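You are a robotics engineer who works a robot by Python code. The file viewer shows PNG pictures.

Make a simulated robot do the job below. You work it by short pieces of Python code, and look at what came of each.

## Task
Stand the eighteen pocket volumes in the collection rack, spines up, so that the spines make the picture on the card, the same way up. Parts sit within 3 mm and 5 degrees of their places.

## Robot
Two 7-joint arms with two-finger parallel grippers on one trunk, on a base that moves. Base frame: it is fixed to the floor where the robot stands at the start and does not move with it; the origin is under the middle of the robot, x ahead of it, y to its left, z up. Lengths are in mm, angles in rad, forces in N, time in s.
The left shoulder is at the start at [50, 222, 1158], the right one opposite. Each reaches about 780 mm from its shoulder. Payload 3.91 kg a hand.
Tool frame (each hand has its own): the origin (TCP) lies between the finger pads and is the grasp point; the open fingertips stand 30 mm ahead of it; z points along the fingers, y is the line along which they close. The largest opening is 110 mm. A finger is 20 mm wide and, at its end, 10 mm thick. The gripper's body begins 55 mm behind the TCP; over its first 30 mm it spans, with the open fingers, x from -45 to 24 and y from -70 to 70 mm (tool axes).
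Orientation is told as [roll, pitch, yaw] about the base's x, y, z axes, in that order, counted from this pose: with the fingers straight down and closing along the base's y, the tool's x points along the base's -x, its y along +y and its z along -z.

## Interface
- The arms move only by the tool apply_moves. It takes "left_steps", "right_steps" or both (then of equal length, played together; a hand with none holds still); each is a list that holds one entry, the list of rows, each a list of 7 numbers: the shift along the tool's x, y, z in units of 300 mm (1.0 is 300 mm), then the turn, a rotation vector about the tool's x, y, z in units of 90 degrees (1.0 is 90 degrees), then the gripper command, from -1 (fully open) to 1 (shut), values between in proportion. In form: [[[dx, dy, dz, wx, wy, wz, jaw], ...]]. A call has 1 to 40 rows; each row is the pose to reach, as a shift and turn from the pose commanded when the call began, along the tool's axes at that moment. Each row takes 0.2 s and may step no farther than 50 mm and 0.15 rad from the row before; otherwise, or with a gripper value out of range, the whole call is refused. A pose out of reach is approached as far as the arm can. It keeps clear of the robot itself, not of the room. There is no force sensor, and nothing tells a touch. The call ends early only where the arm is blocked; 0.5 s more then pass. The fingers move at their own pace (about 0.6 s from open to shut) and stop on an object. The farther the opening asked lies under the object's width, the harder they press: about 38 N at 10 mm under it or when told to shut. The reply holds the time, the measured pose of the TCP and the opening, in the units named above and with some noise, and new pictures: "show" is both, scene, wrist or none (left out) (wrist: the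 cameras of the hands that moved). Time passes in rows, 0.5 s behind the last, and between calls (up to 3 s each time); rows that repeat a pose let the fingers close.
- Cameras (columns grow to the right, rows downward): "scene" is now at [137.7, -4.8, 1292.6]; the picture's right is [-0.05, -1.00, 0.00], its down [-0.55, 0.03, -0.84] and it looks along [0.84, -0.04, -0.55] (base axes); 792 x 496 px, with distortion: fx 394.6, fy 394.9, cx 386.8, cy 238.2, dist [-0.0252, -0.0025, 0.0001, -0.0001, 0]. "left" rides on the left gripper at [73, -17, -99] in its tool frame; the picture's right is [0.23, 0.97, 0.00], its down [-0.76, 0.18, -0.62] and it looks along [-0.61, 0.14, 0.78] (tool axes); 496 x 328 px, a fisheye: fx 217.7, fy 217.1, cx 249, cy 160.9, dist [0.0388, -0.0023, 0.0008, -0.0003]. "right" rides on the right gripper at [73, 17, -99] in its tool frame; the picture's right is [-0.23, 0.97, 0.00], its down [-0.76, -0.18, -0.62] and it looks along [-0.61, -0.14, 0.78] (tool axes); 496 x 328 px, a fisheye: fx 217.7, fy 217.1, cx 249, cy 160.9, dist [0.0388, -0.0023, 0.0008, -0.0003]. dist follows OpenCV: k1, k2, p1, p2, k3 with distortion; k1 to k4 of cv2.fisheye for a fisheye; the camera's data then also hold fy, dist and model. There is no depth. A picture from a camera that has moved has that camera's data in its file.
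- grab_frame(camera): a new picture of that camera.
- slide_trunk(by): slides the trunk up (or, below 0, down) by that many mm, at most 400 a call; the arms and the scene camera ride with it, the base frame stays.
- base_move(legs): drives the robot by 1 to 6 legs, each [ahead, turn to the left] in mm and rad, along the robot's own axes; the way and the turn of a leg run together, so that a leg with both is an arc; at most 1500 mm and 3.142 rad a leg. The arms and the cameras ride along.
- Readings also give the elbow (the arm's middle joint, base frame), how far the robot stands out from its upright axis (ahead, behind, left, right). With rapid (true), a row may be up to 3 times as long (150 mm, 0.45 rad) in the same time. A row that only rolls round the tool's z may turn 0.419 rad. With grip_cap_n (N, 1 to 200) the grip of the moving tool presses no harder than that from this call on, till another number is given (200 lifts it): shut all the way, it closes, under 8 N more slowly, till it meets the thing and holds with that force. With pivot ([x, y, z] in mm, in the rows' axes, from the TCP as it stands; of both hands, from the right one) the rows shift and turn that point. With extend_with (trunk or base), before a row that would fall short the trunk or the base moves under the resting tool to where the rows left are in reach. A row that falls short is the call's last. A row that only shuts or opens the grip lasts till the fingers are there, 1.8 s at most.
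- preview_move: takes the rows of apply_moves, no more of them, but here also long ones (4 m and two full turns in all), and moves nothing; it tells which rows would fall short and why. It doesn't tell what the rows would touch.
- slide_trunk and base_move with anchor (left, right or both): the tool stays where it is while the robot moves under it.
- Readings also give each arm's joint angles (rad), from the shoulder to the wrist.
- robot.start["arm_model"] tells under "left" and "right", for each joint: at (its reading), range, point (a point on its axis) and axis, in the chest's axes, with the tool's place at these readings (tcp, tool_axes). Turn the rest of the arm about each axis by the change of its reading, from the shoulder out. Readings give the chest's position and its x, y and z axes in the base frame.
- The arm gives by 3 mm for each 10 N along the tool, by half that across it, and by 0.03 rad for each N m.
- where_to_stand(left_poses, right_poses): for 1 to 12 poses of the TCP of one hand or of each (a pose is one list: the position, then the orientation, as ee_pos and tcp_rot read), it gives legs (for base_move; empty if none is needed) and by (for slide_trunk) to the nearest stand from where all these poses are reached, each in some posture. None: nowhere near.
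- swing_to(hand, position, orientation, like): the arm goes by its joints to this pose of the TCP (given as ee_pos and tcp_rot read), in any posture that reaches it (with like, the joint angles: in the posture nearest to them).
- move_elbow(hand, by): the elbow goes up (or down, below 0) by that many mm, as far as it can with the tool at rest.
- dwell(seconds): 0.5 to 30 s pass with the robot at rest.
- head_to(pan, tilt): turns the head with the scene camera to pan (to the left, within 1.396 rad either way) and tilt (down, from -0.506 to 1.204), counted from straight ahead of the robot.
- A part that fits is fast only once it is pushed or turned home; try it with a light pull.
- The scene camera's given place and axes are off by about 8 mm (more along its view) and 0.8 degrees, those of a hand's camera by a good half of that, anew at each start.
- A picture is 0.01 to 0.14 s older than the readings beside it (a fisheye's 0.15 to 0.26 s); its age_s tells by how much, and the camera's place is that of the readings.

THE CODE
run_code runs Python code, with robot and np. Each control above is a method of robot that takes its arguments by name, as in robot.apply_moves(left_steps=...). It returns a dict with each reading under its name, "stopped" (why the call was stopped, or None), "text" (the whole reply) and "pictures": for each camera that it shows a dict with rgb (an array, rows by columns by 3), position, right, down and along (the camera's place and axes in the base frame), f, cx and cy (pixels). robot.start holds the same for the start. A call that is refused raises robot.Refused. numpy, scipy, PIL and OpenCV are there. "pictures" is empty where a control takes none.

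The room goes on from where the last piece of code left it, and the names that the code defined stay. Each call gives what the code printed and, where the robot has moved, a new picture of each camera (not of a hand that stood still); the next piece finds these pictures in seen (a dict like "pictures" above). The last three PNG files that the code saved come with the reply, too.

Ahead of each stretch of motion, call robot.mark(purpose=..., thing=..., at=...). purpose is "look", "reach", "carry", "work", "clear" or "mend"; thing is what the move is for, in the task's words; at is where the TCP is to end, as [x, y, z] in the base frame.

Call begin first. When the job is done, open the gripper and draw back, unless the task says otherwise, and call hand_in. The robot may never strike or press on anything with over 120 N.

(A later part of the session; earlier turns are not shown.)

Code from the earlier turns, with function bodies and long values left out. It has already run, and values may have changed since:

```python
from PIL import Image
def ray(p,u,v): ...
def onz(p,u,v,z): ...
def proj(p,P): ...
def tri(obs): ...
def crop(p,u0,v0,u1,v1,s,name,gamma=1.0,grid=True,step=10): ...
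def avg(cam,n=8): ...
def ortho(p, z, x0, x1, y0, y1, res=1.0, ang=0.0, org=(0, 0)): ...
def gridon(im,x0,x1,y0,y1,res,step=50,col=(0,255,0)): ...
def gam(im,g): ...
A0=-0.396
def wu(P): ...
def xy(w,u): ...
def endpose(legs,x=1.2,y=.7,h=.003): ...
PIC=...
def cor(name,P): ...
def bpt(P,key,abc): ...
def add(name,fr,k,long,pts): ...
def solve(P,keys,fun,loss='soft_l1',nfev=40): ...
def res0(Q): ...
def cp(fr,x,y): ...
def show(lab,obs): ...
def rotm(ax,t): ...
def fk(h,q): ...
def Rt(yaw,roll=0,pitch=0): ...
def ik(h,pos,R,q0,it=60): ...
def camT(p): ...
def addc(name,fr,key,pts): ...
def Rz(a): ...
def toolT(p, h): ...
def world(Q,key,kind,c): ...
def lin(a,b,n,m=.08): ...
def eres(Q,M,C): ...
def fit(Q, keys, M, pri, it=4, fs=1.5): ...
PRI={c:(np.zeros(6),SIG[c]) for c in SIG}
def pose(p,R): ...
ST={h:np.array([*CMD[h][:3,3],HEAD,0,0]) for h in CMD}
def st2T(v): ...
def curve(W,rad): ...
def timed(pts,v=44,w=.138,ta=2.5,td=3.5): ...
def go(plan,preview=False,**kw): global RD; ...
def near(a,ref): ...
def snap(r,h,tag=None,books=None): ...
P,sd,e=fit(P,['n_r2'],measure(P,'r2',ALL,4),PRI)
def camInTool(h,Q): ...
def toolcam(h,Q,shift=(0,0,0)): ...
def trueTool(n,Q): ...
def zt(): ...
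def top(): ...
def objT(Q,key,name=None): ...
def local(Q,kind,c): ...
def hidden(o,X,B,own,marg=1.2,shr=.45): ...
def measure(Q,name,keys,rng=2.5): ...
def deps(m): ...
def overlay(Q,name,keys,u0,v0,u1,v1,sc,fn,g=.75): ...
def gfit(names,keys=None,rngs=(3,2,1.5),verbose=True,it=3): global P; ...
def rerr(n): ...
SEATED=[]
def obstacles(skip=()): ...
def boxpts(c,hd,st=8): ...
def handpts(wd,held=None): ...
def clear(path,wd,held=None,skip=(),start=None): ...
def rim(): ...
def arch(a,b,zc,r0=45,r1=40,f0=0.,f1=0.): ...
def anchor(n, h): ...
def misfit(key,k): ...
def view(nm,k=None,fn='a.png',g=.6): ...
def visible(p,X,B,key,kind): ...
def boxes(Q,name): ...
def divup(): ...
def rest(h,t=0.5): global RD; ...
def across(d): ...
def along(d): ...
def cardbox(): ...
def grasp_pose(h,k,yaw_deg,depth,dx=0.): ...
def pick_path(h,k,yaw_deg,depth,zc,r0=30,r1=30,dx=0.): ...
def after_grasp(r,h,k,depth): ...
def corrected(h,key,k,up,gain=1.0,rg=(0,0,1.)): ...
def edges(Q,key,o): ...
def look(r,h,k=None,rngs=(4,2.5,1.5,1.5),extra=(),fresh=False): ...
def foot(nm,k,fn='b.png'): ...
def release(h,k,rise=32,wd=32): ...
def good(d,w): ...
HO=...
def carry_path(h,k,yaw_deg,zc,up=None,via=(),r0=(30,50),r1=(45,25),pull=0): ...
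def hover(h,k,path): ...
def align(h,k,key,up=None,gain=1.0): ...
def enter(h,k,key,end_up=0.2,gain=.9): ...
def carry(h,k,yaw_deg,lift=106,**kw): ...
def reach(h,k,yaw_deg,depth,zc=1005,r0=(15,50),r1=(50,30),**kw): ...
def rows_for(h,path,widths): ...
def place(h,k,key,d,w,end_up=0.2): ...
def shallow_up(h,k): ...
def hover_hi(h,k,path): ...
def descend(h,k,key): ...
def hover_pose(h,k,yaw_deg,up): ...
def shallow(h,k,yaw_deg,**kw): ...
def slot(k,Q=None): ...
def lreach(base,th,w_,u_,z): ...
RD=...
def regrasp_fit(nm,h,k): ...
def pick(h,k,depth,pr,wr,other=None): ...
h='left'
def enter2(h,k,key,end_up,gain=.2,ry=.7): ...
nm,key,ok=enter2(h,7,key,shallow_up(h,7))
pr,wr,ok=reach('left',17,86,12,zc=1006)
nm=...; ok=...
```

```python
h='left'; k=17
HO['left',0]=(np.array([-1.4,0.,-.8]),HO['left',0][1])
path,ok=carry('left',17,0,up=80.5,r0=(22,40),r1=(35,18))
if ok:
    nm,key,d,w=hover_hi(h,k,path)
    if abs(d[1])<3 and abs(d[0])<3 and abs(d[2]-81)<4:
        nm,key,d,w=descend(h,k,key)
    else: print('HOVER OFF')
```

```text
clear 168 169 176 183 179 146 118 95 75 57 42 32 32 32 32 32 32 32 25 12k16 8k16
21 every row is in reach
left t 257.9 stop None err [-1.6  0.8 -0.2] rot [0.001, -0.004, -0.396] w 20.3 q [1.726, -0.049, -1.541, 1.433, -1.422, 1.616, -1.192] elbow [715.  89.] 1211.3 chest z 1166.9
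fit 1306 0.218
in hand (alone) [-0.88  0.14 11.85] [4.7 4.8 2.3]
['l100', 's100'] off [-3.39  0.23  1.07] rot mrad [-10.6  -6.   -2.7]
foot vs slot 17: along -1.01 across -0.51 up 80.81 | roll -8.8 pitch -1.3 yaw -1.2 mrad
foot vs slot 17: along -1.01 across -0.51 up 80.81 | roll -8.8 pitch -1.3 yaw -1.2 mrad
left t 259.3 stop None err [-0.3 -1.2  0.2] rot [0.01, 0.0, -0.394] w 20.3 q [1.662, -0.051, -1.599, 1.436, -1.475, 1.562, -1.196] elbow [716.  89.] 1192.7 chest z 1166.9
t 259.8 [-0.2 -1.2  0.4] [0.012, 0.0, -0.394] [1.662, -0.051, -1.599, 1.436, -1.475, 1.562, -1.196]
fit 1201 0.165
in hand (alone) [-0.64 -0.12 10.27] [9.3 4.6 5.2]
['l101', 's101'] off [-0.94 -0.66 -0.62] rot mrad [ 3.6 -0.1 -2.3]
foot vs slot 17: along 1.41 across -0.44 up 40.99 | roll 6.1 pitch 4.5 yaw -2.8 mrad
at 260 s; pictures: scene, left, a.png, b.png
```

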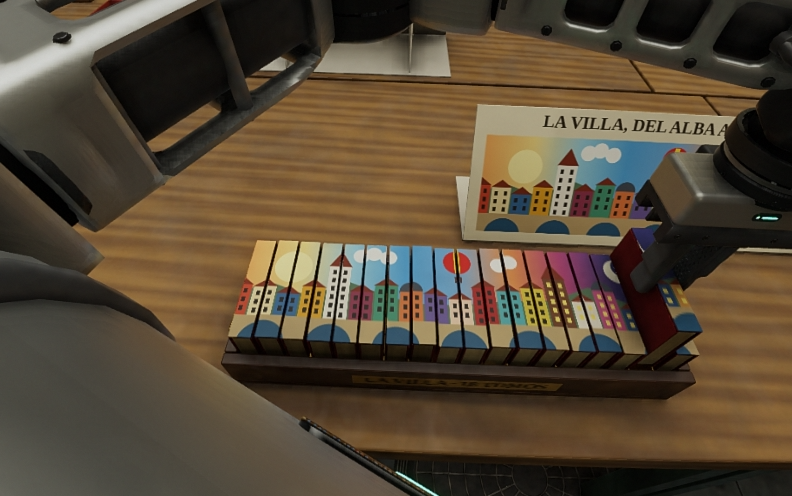

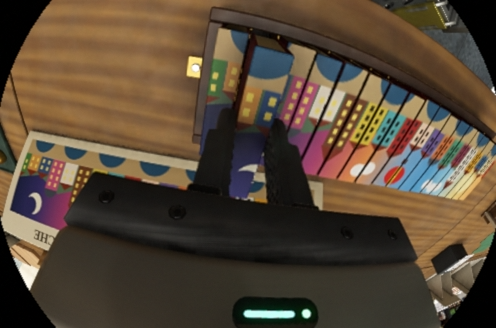

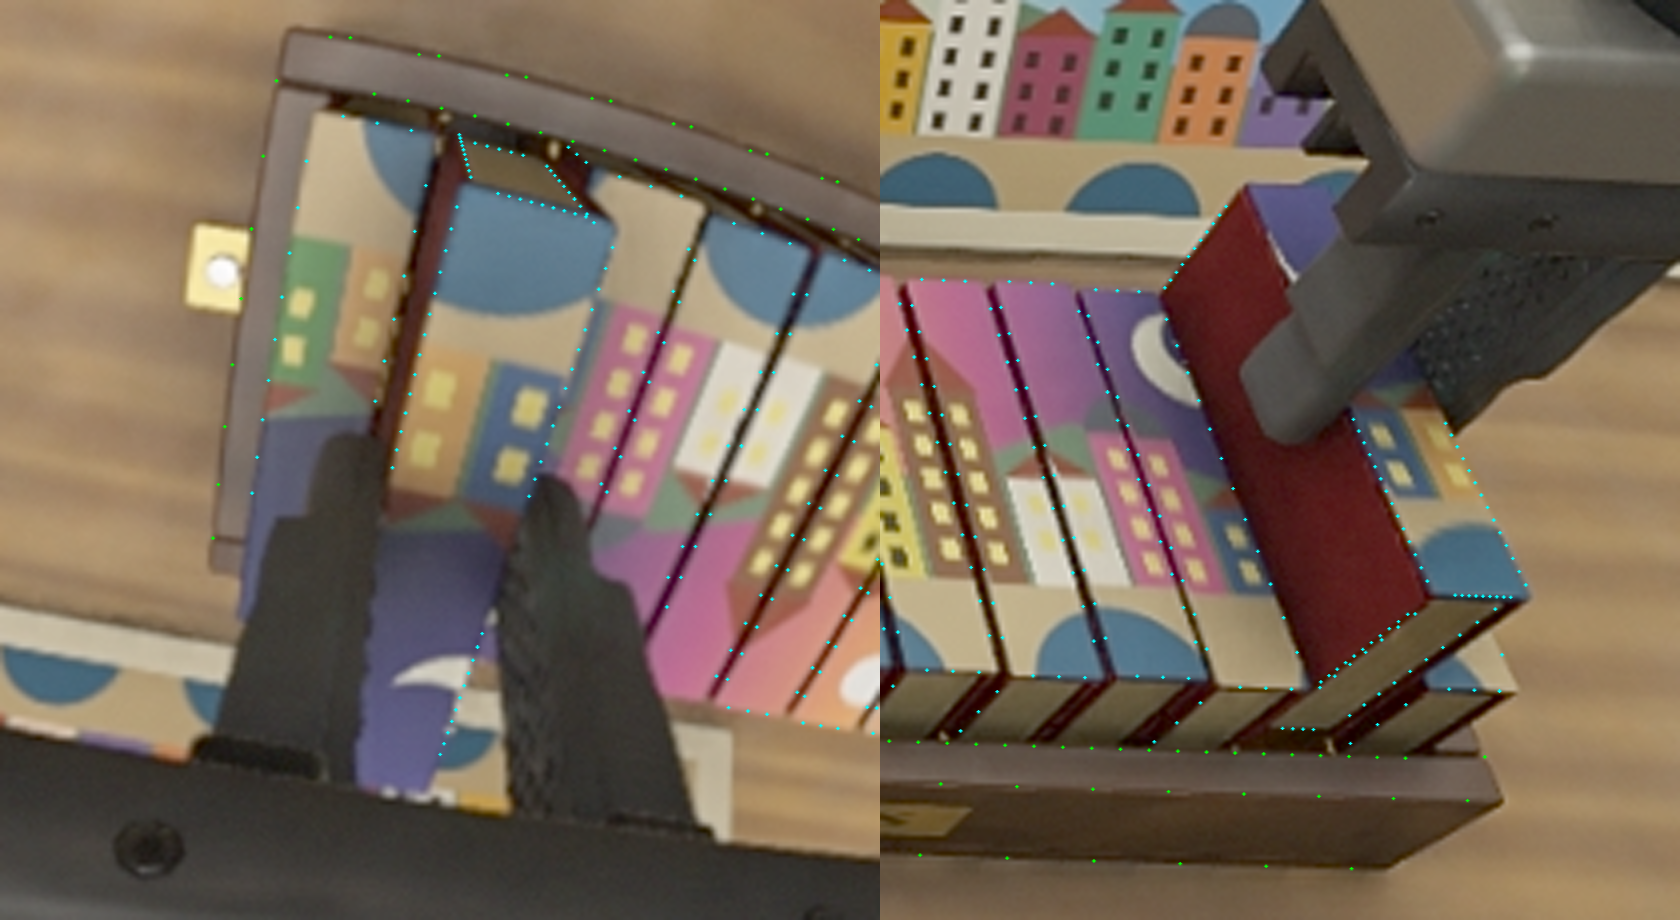

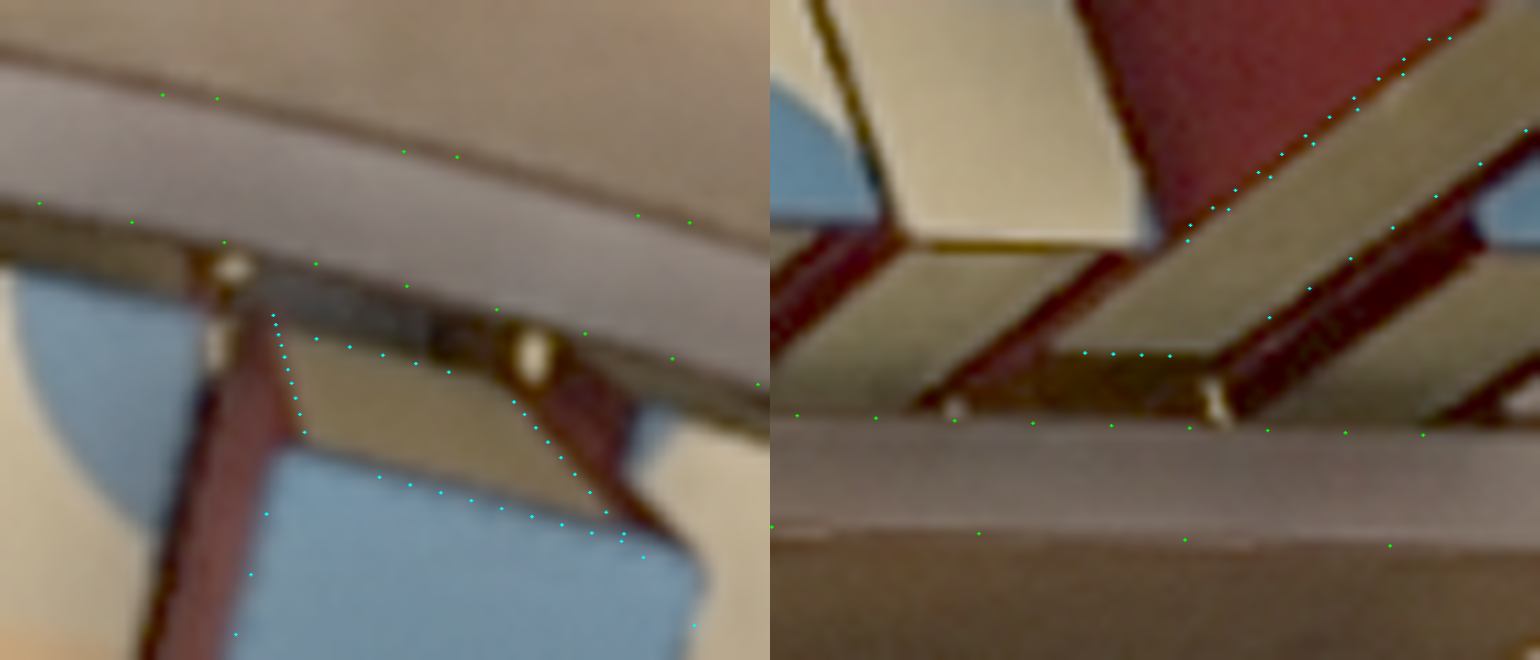

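```python
nm,key,ok=enter2(h,17,key,shallow_up(h,17),gain=.7,ry=.6); view(nm); print(ok)
```

```text
foot vs slot 17: along 1.41 across -0.44 up 40.99 | roll 6.1 pitch 4.5 yaw -2.8 mrad
left t 260.8 stop None err [-1.1 -0.4 -0.6] rot [0.008, -0.002, -0.394] w 20.3 q [1.649, -0.051, -1.627, 1.45, -1.485, 1.531, -1.185] elbow [716.  88.] 1190.7 chest z 1168.8
fit 1165 0.172
in hand (alone) [-0.48 -0.03 10.98] [15.2  3.9  3.5]
['l102', 's102'] off [-1.91 -0.44 -0.58] rot mrad [ 1.8 -3.9 -4.4]
foot vs slot 17: along -0.33 across -0.38 up 31.13 | roll -1.5 pitch -0.0 yaw -1.7 mrad
left t 261.8 stop None err [-1.4  1.  -0.7] rot [0.01, -0.002, -0.396] w 20.3 q [1.625, -0.052, -1.648, 1.447, -1.506, 1.51, -1.187] elbow [716.  88.] 1182.1 chest z 1168.6
fit 1093 0.201
in hand (alone) [-0.99  0.07 11.45] [-0.3  3.   3.6]
['l103', 's103'] off [-1.55 -2.01 -1.56] rot mrad [-1.4 -3.  -6.9]
foot vs slot 17: along 0.63 across -0.87 up 15.11 | roll 11.7 pitch -0.1 yaw -3.7 mrad
True
at 262 s; pictures: scene, left, a.png
```

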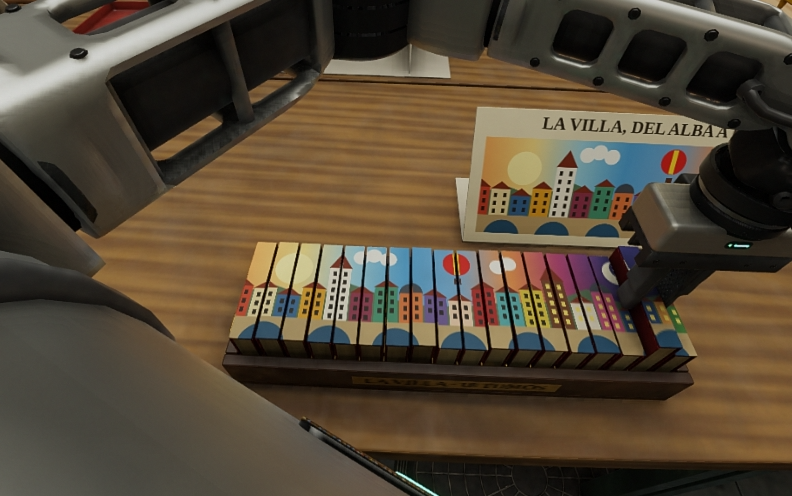

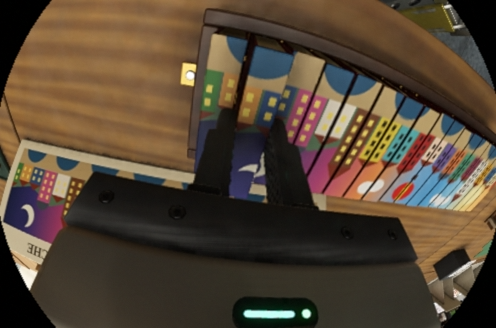

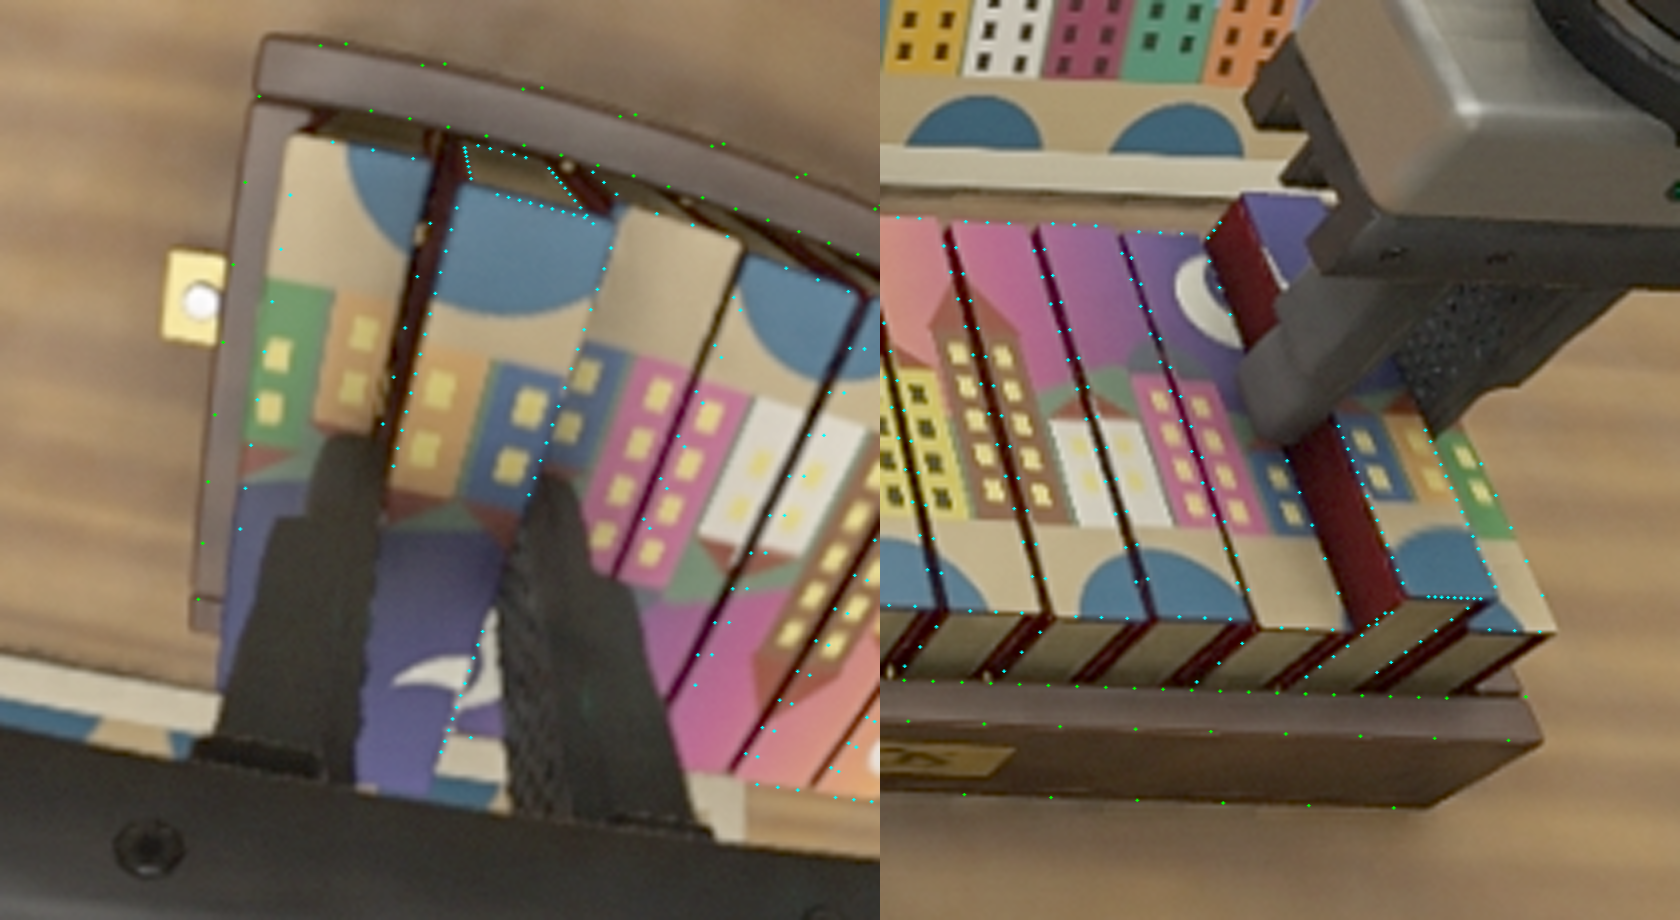

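```python
h='left'; k=17
c=slot(k); P['k17']=np.array([c[0],c[1],P['rack'][2],c[2],0,0]); PRI['k17']=(P['k17'].copy(),np.array([1.5,1.5,.01,.3,.02,.002])); SEATED.append('k17')
tgt=ST[h].copy(); tgt[2]+=115; tgt[4:]=0
path=np.vstack([ST[h],timed(curve([ST[h],tgt],[]),v=32,ta=2,td=2.5)]); wd=np.interp(np.arange(len(path)),[0,1,len(path)-1],[32,32,70])
t=go({h:(path,wd)},preview=True)['text']; print(t); clear(path,wd,start=ST[h])
if t.startswith('every row'):
    robot.mark(purpose='clear',thing='pocket volume 17',at=list(map(float,tgt[:3])))
    r=go({h:(path,wd)},show='both')
```

```text
every row is in reach
clear 0k18 4k18 19k18 46 76 100 112
left t 263.8 stop None err [ 1.9  1.2 -0.8] rot [0.0, -0.003, -0.396] w 70.0 q [1.81, -0.049, -1.478, 1.389, -1.353, 1.691, -1.22] elbow [709.  92.] 1242.3 chest z 1168.6
at 264 s; pictures: scene, left
```

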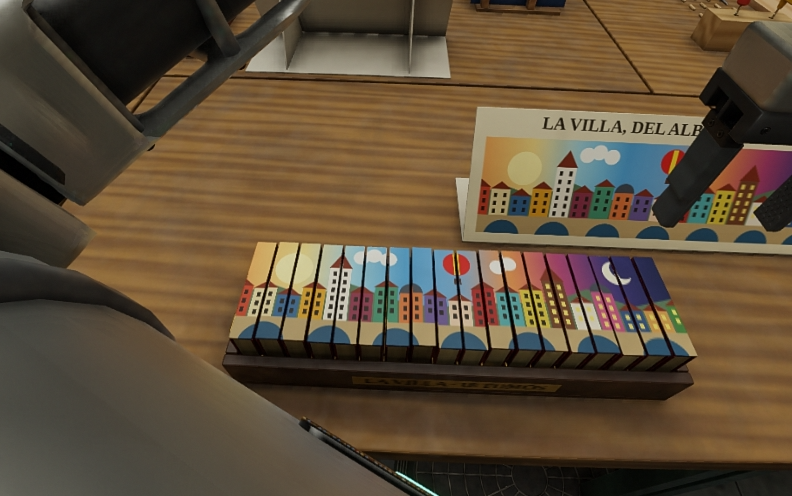

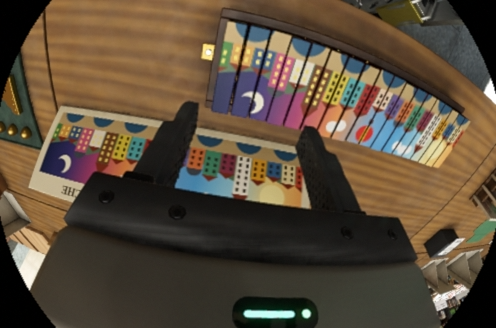

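```python
r=dict(RD); r['pictures']={c:robot.grab_frame(camera=c)['pictures'][c] for c in('left','scene')}
nm=look(r,'left',rngs=(4,2.5,1.5))
ks=['k%d'%k for k in range(1,19)]
for kk in ks: PRI[kk]=(PRI[kk][0],np.array([2.5,2.5,.02,2.5,.02,.015]))
gfit(nm,['n_'+n for n in nm]+ks,(2.5,1.5,1.5),verbose=False,it=2)
for k in range(1,19): misfit('k%d'%k,k)
fr=np.mean([robot.grab_frame(camera='scene')['pictures']['scene']['rgb'].astype(float) for _ in range(6)],0)
im=Image.fromarray(fr.round().astype('uint8'))
im.crop((210,95,792,410)).resize((1746,945),Image.LANCZOS).save('a.png')
Image.fromarray(overlay(P,nm[1],['rack']+ks,215,230,705,405,4,None,.7)).save('b.png')
fl=np.mean([robot.grab_frame(camera='left')['pictures']['left']['rgb'].astype(float) for _ in range(6)],0)
Image.fromarray(fl.round().astype('uint8')).crop((20,0,480,215)).rotate(180).resize((1840,860),Image.LANCZOS).save('c.png')
```

```text
fit 1273 0.209
['l104', 's104'] off [-0.29  2.01 -2.74] rot mrad [-0.3 -0.8 -6.4]
fit 1303 0.171
foot vs slot 1: along -0.58 across -0.24 up 1.07 | roll -8.6 pitch 3.9 yaw 3.7 mrad
foot vs slot 2: along 2.36 across 1.93 up -1.35 | roll 4.9 pitch -3.0 yaw 3.5 mrad
foot vs slot 3: along 0.27 across -1.55 up 0.68 | roll -34.5 pitch 3.7 yaw 1.0 mrad
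foot vs slot 4: along -0.14 across -0.87 up 0.24 | roll -21.7 pitch 1.9 yaw 2.4 mrad
foot vs slot 5: along -0.20 across -1.76 up 0.32 | roll -39.6 pitch -0.0 yaw 2.5 mrad
foot vs slot 6: along -0.49 across -2.22 up 0.30 | roll -48.5 pitch -0.6 yaw -0.1 mrad
foot vs slot 7: along -0.11 across -1.55 up 0.46 | roll -31.6 pitch 0.3 yaw 0.5 mrad
foot vs slot 8: along 0.92 across -2.07 up 0.37 | roll -36.9 pitch 3.2 yaw 2.5 mrad
foot vs slot 9: along -0.87 across -2.65 up 0.28 | roll -45.8 pitch 5.1 yaw -1.0 mrad
foot vs slot 10: along -0.80 across -1.92 up 0.17 | roll -37.8 pitch 2.5 yaw -2.7 mrad
foot vs slot 11: along 1.42 across -0.54 up 0.02 | roll -15.5 pitch -0.1 yaw -4.2 mrad
foot vs slot 12: along 1.19 across -1.34 up 0.25 | roll -16.4 pitch 0.9 yaw 0.7 mrad
foot vs slot 13: along 1.01 across -1.49 up 0.20 | roll -16.3 pitch -0.7 yaw 3.0 mrad
foot vs slot 14: along 0.19 across -1.65 up -0.12 | roll -13.8 pitch 1.5 yaw -1.2 mrad
foot vs slot 15: along 0.51 across -0.27 up 0.02 | roll 4.1 pitch 5.8 yaw -2.9 mrad
foot vs slot 16: along -0.50 across -0.03 up -0.26 | roll -0.5 pitch -0.0 yaw 0.7 mrad
foot vs slot 17: along 0.86 across -0.06 up -0.12 | roll -0.8 pitch -4.2 yaw 1.6 mrad
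foot vs slot 18: along 0.69 across -1.07 up -0.42 | roll -1.6 pitch -0.0 yaw -5.4 mrad
at 264 s; pictures: a.png, b.png, c.png
```

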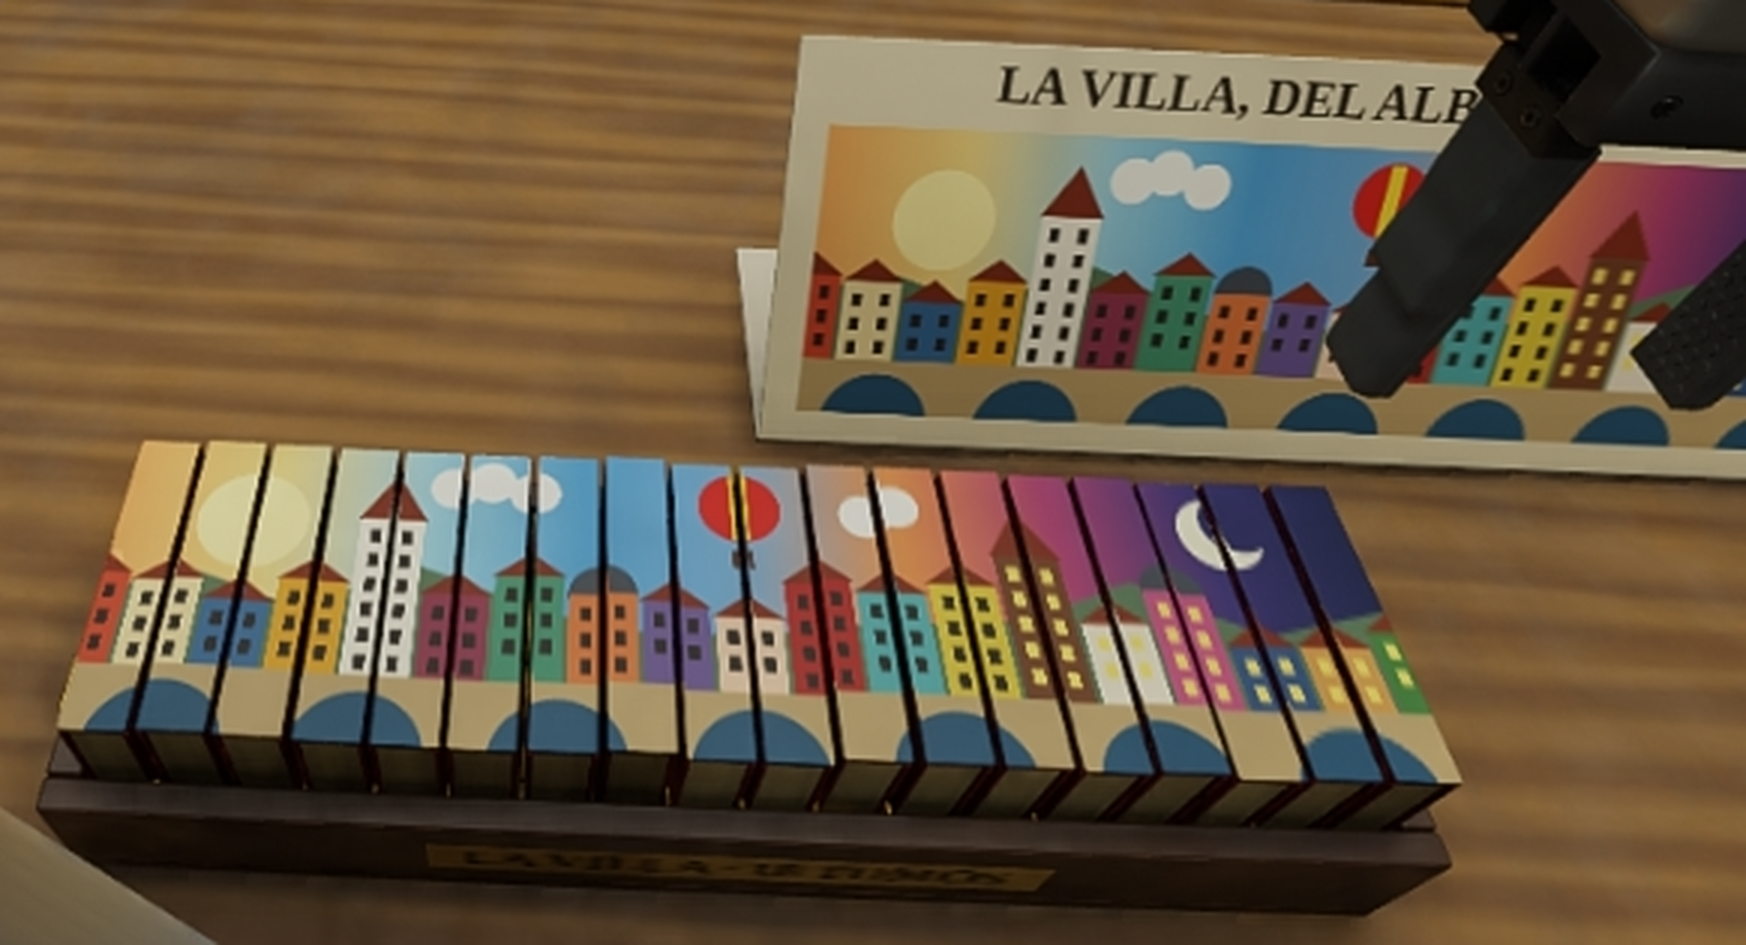

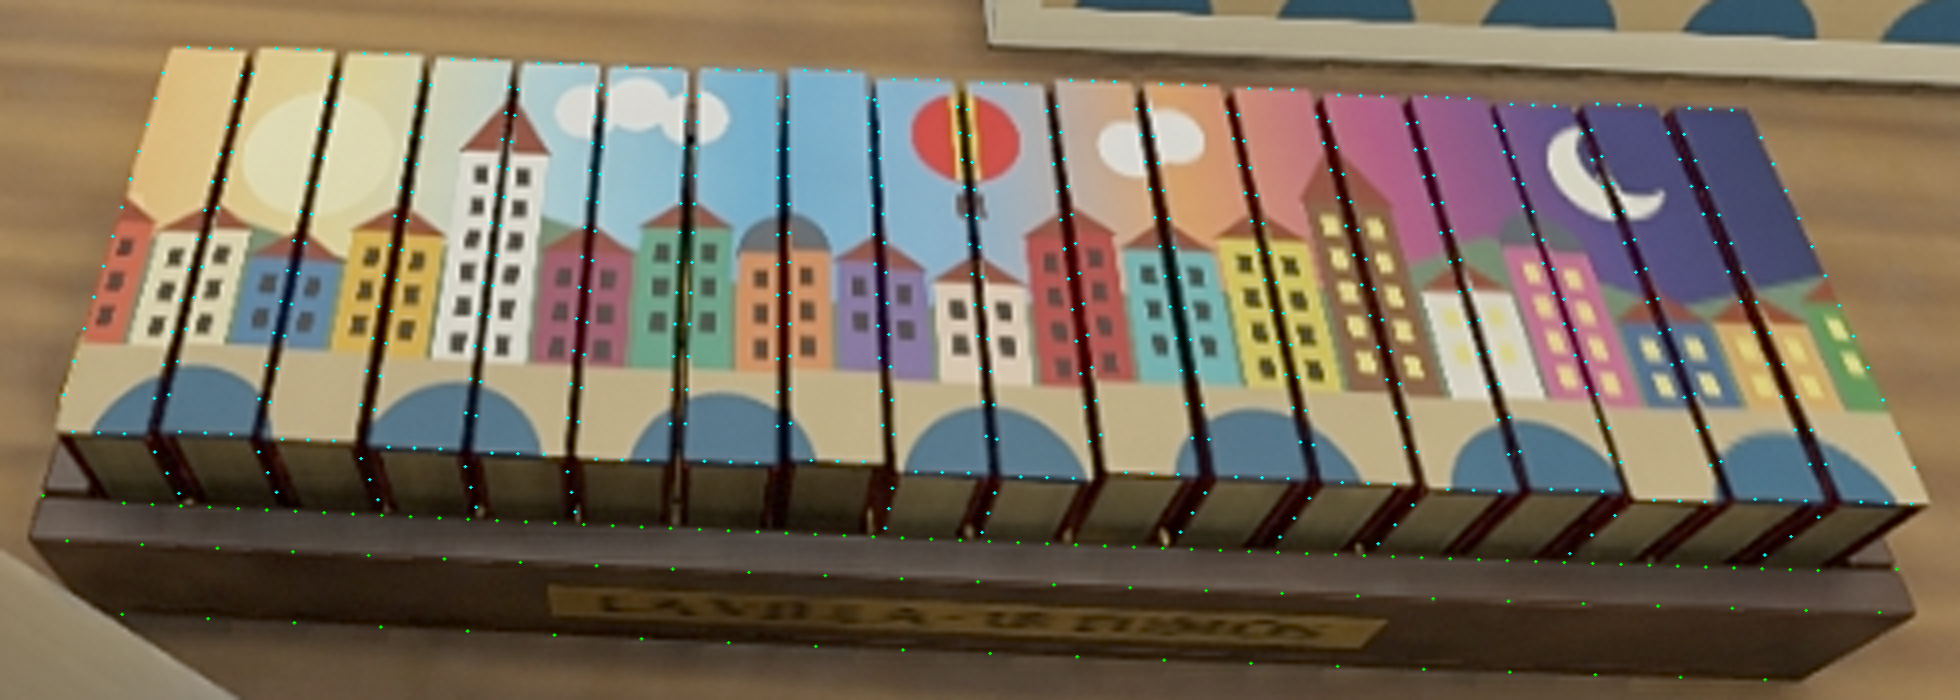

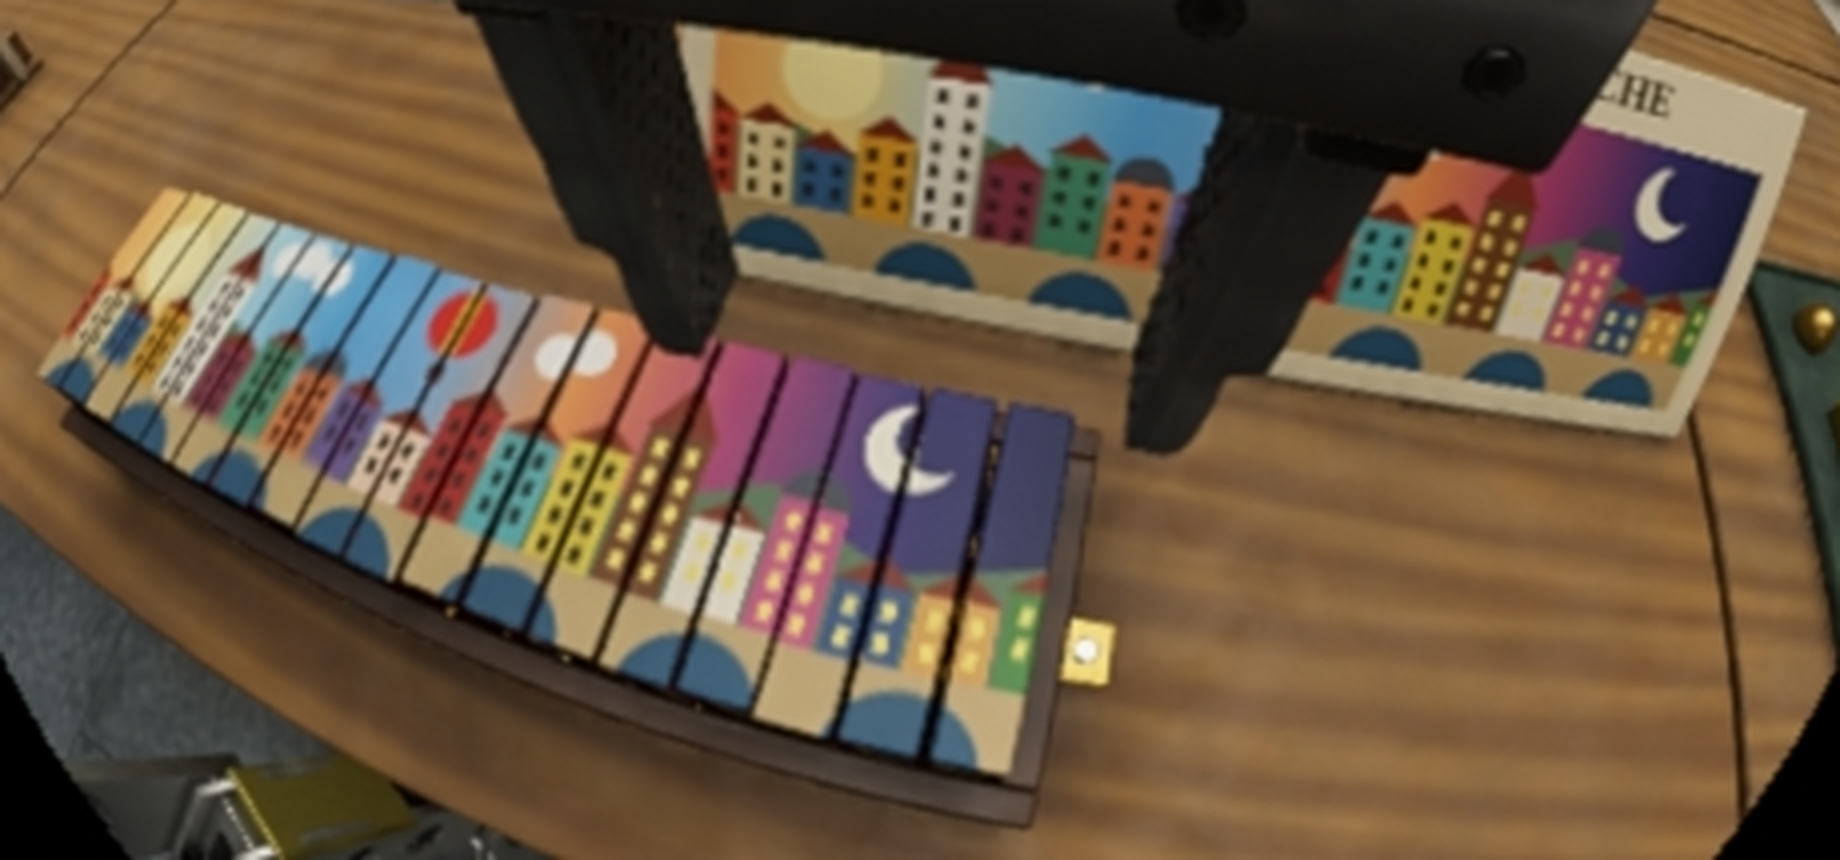

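```python
Rr,tr=objT(P,'rack'); H=P['dim'][2]
E=[]
for k in range(1,19):
    R,t=objT(P,'k%d'%k); E.append(Rr.T@(t+R@[0,0,H]-slot(k)-[0,0,H]))
E=np.array(E); print(np.c_[np.arange(1,19),E.round(1),np.linalg.norm(E,axis=1).round(1)])
print(RD['left_gripper_width'],RD['right_gripper_width'],wu(RD['left_ee_pos']).round(),RD['left_ee_pos'][2],wu(RD['right_ee_pos']).round(),RD['right_ee_pos'][2])
```

```text
[[ 1.  -0.3  0.4  1.1  1.2]
 [ 2.   2.1  1.6 -1.3  3. ]
 [ 3.   0.5  1.   0.6  1.3]
 [ 4.   0.   0.8  0.2  0.8]
 [ 5.  -0.2  1.2  0.3  1.2]
 [ 6.  -0.5  1.4  0.2  1.5]
 [ 7.  -0.1  0.8  0.4  0.9]
 [ 8.   1.2  0.7  0.3  1.4]
 [ 9.  -0.5  0.8  0.2  0.9]
 [10.  -0.6  0.9  0.1  1.1]
 [11.   1.4  0.6  0.   1.5]
 [12.   1.3 -0.1  0.2  1.3]
 [13.   1.  -0.3  0.2  1. ]
 [14.   0.3 -0.6 -0.1  0.7]
 [15.   0.9 -0.6  0.   1.1]
 [16.  -0.5  0.  -0.3  0.6]
 [17.   0.5  0.  -0.1  0.6]
 [18.   0.7 -1.  -0.4  1.2]]
70.0 32.2 [ 630. -183.] 1088.3 [ 402. -422.] 1065.6
at 264 s; pictures: none, as the robot has not moved
```

```python
ns=['l92','s92','l96','s96','l84','s84','s99',nm[1]]
kk=['k%d'%k for k in range(1,7)]
for k in range(1,7):
    c=slot(k); P['k%d'%k]=np.array([c[0],c[1],P['rack'][2],c[2],0,0]); PRI['k%d'%k]=(P['k%d'%k].copy(),np.array([2.5,2.5,.02,2.5,.02,.015]))
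gfit(ns,['n_'+n for n in ns]+kk,(3,2,1.5,1.5),verbose=False,it=2)
for k in range(1,7):
    R,t=objT(P,'k%d'%k); e=Rr.T@(t+R@[0,0,H]-slot(k)-[0,0,H]); print(k,'spine',e.round(2),np.linalg.norm(e).round(2),end=' | '); misfit('k%d'%k,k)
Image.fromarray(overlay(P,nm[1],['rack']+kk,220,232,370,372,8,None,.7)).save('b.png')
```

```text
fit 5020 0.16
1 spine [-0.16  0.28  0.47] 0.57 | foot vs slot 1: along -0.58 across -1.18 up 0.48 | roll -19.7 pitch 5.7 yaw 6.0 mrad
2 spine [1.02 0.75 0.43] 1.34 | foot vs slot 2: along 0.57 across -0.67 up 0.44 | roll -19.1 pitch 6.1 yaw 6.9 mrad
3 spine [0.58 0.92 0.26] 1.12 | foot vs slot 3: along 0.21 across 0.57 up 0.26 | roll -4.7 pitch 5.0 yaw -0.2 mrad
4 spine [-0.12  0.63  0.29] 0.7 | foot vs slot 4: along -0.71 across 0.22 up 0.29 | roll -5.4 pitch 8.0 yaw 3.1 mrad
5 spine [-0.34  1.04  0.22] 1.11 | foot vs slot 5: along -1.02 across 0.02 up 0.23 | roll -13.6 pitch 9.2 yaw 4.4 mrad
6 spine [-0.41  1.33  0.  ] 1.39 | foot vs slot 6: along -0.44 across 1.37 up 0.00 | roll 0.6 pitch 0.4 yaw -1.8 mrad
at 264 s; pictures: b.png
```

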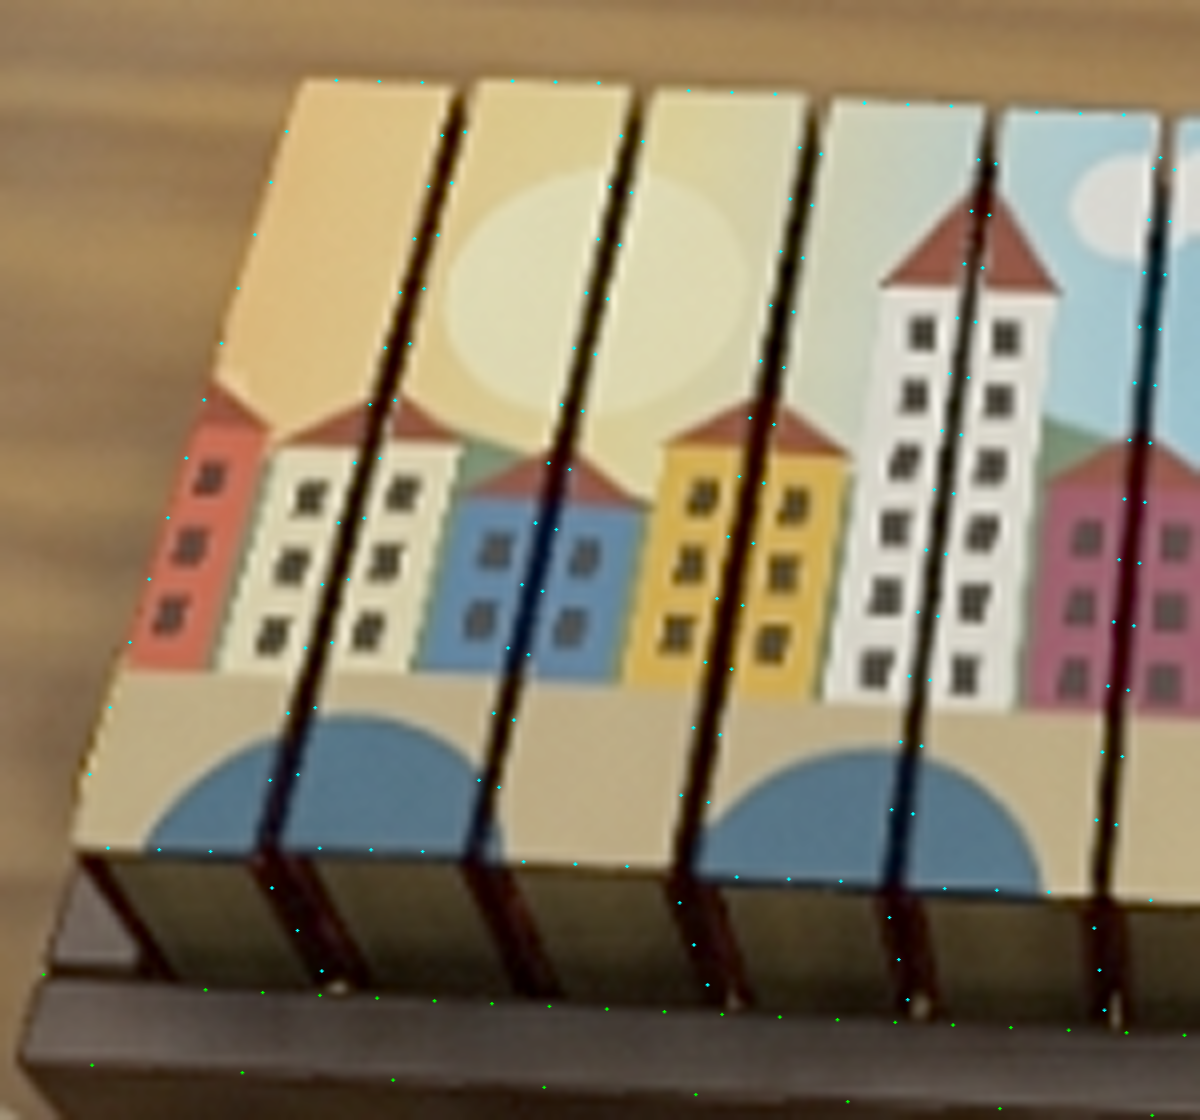

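Request:
hand_in()

```text
Handed in.
```

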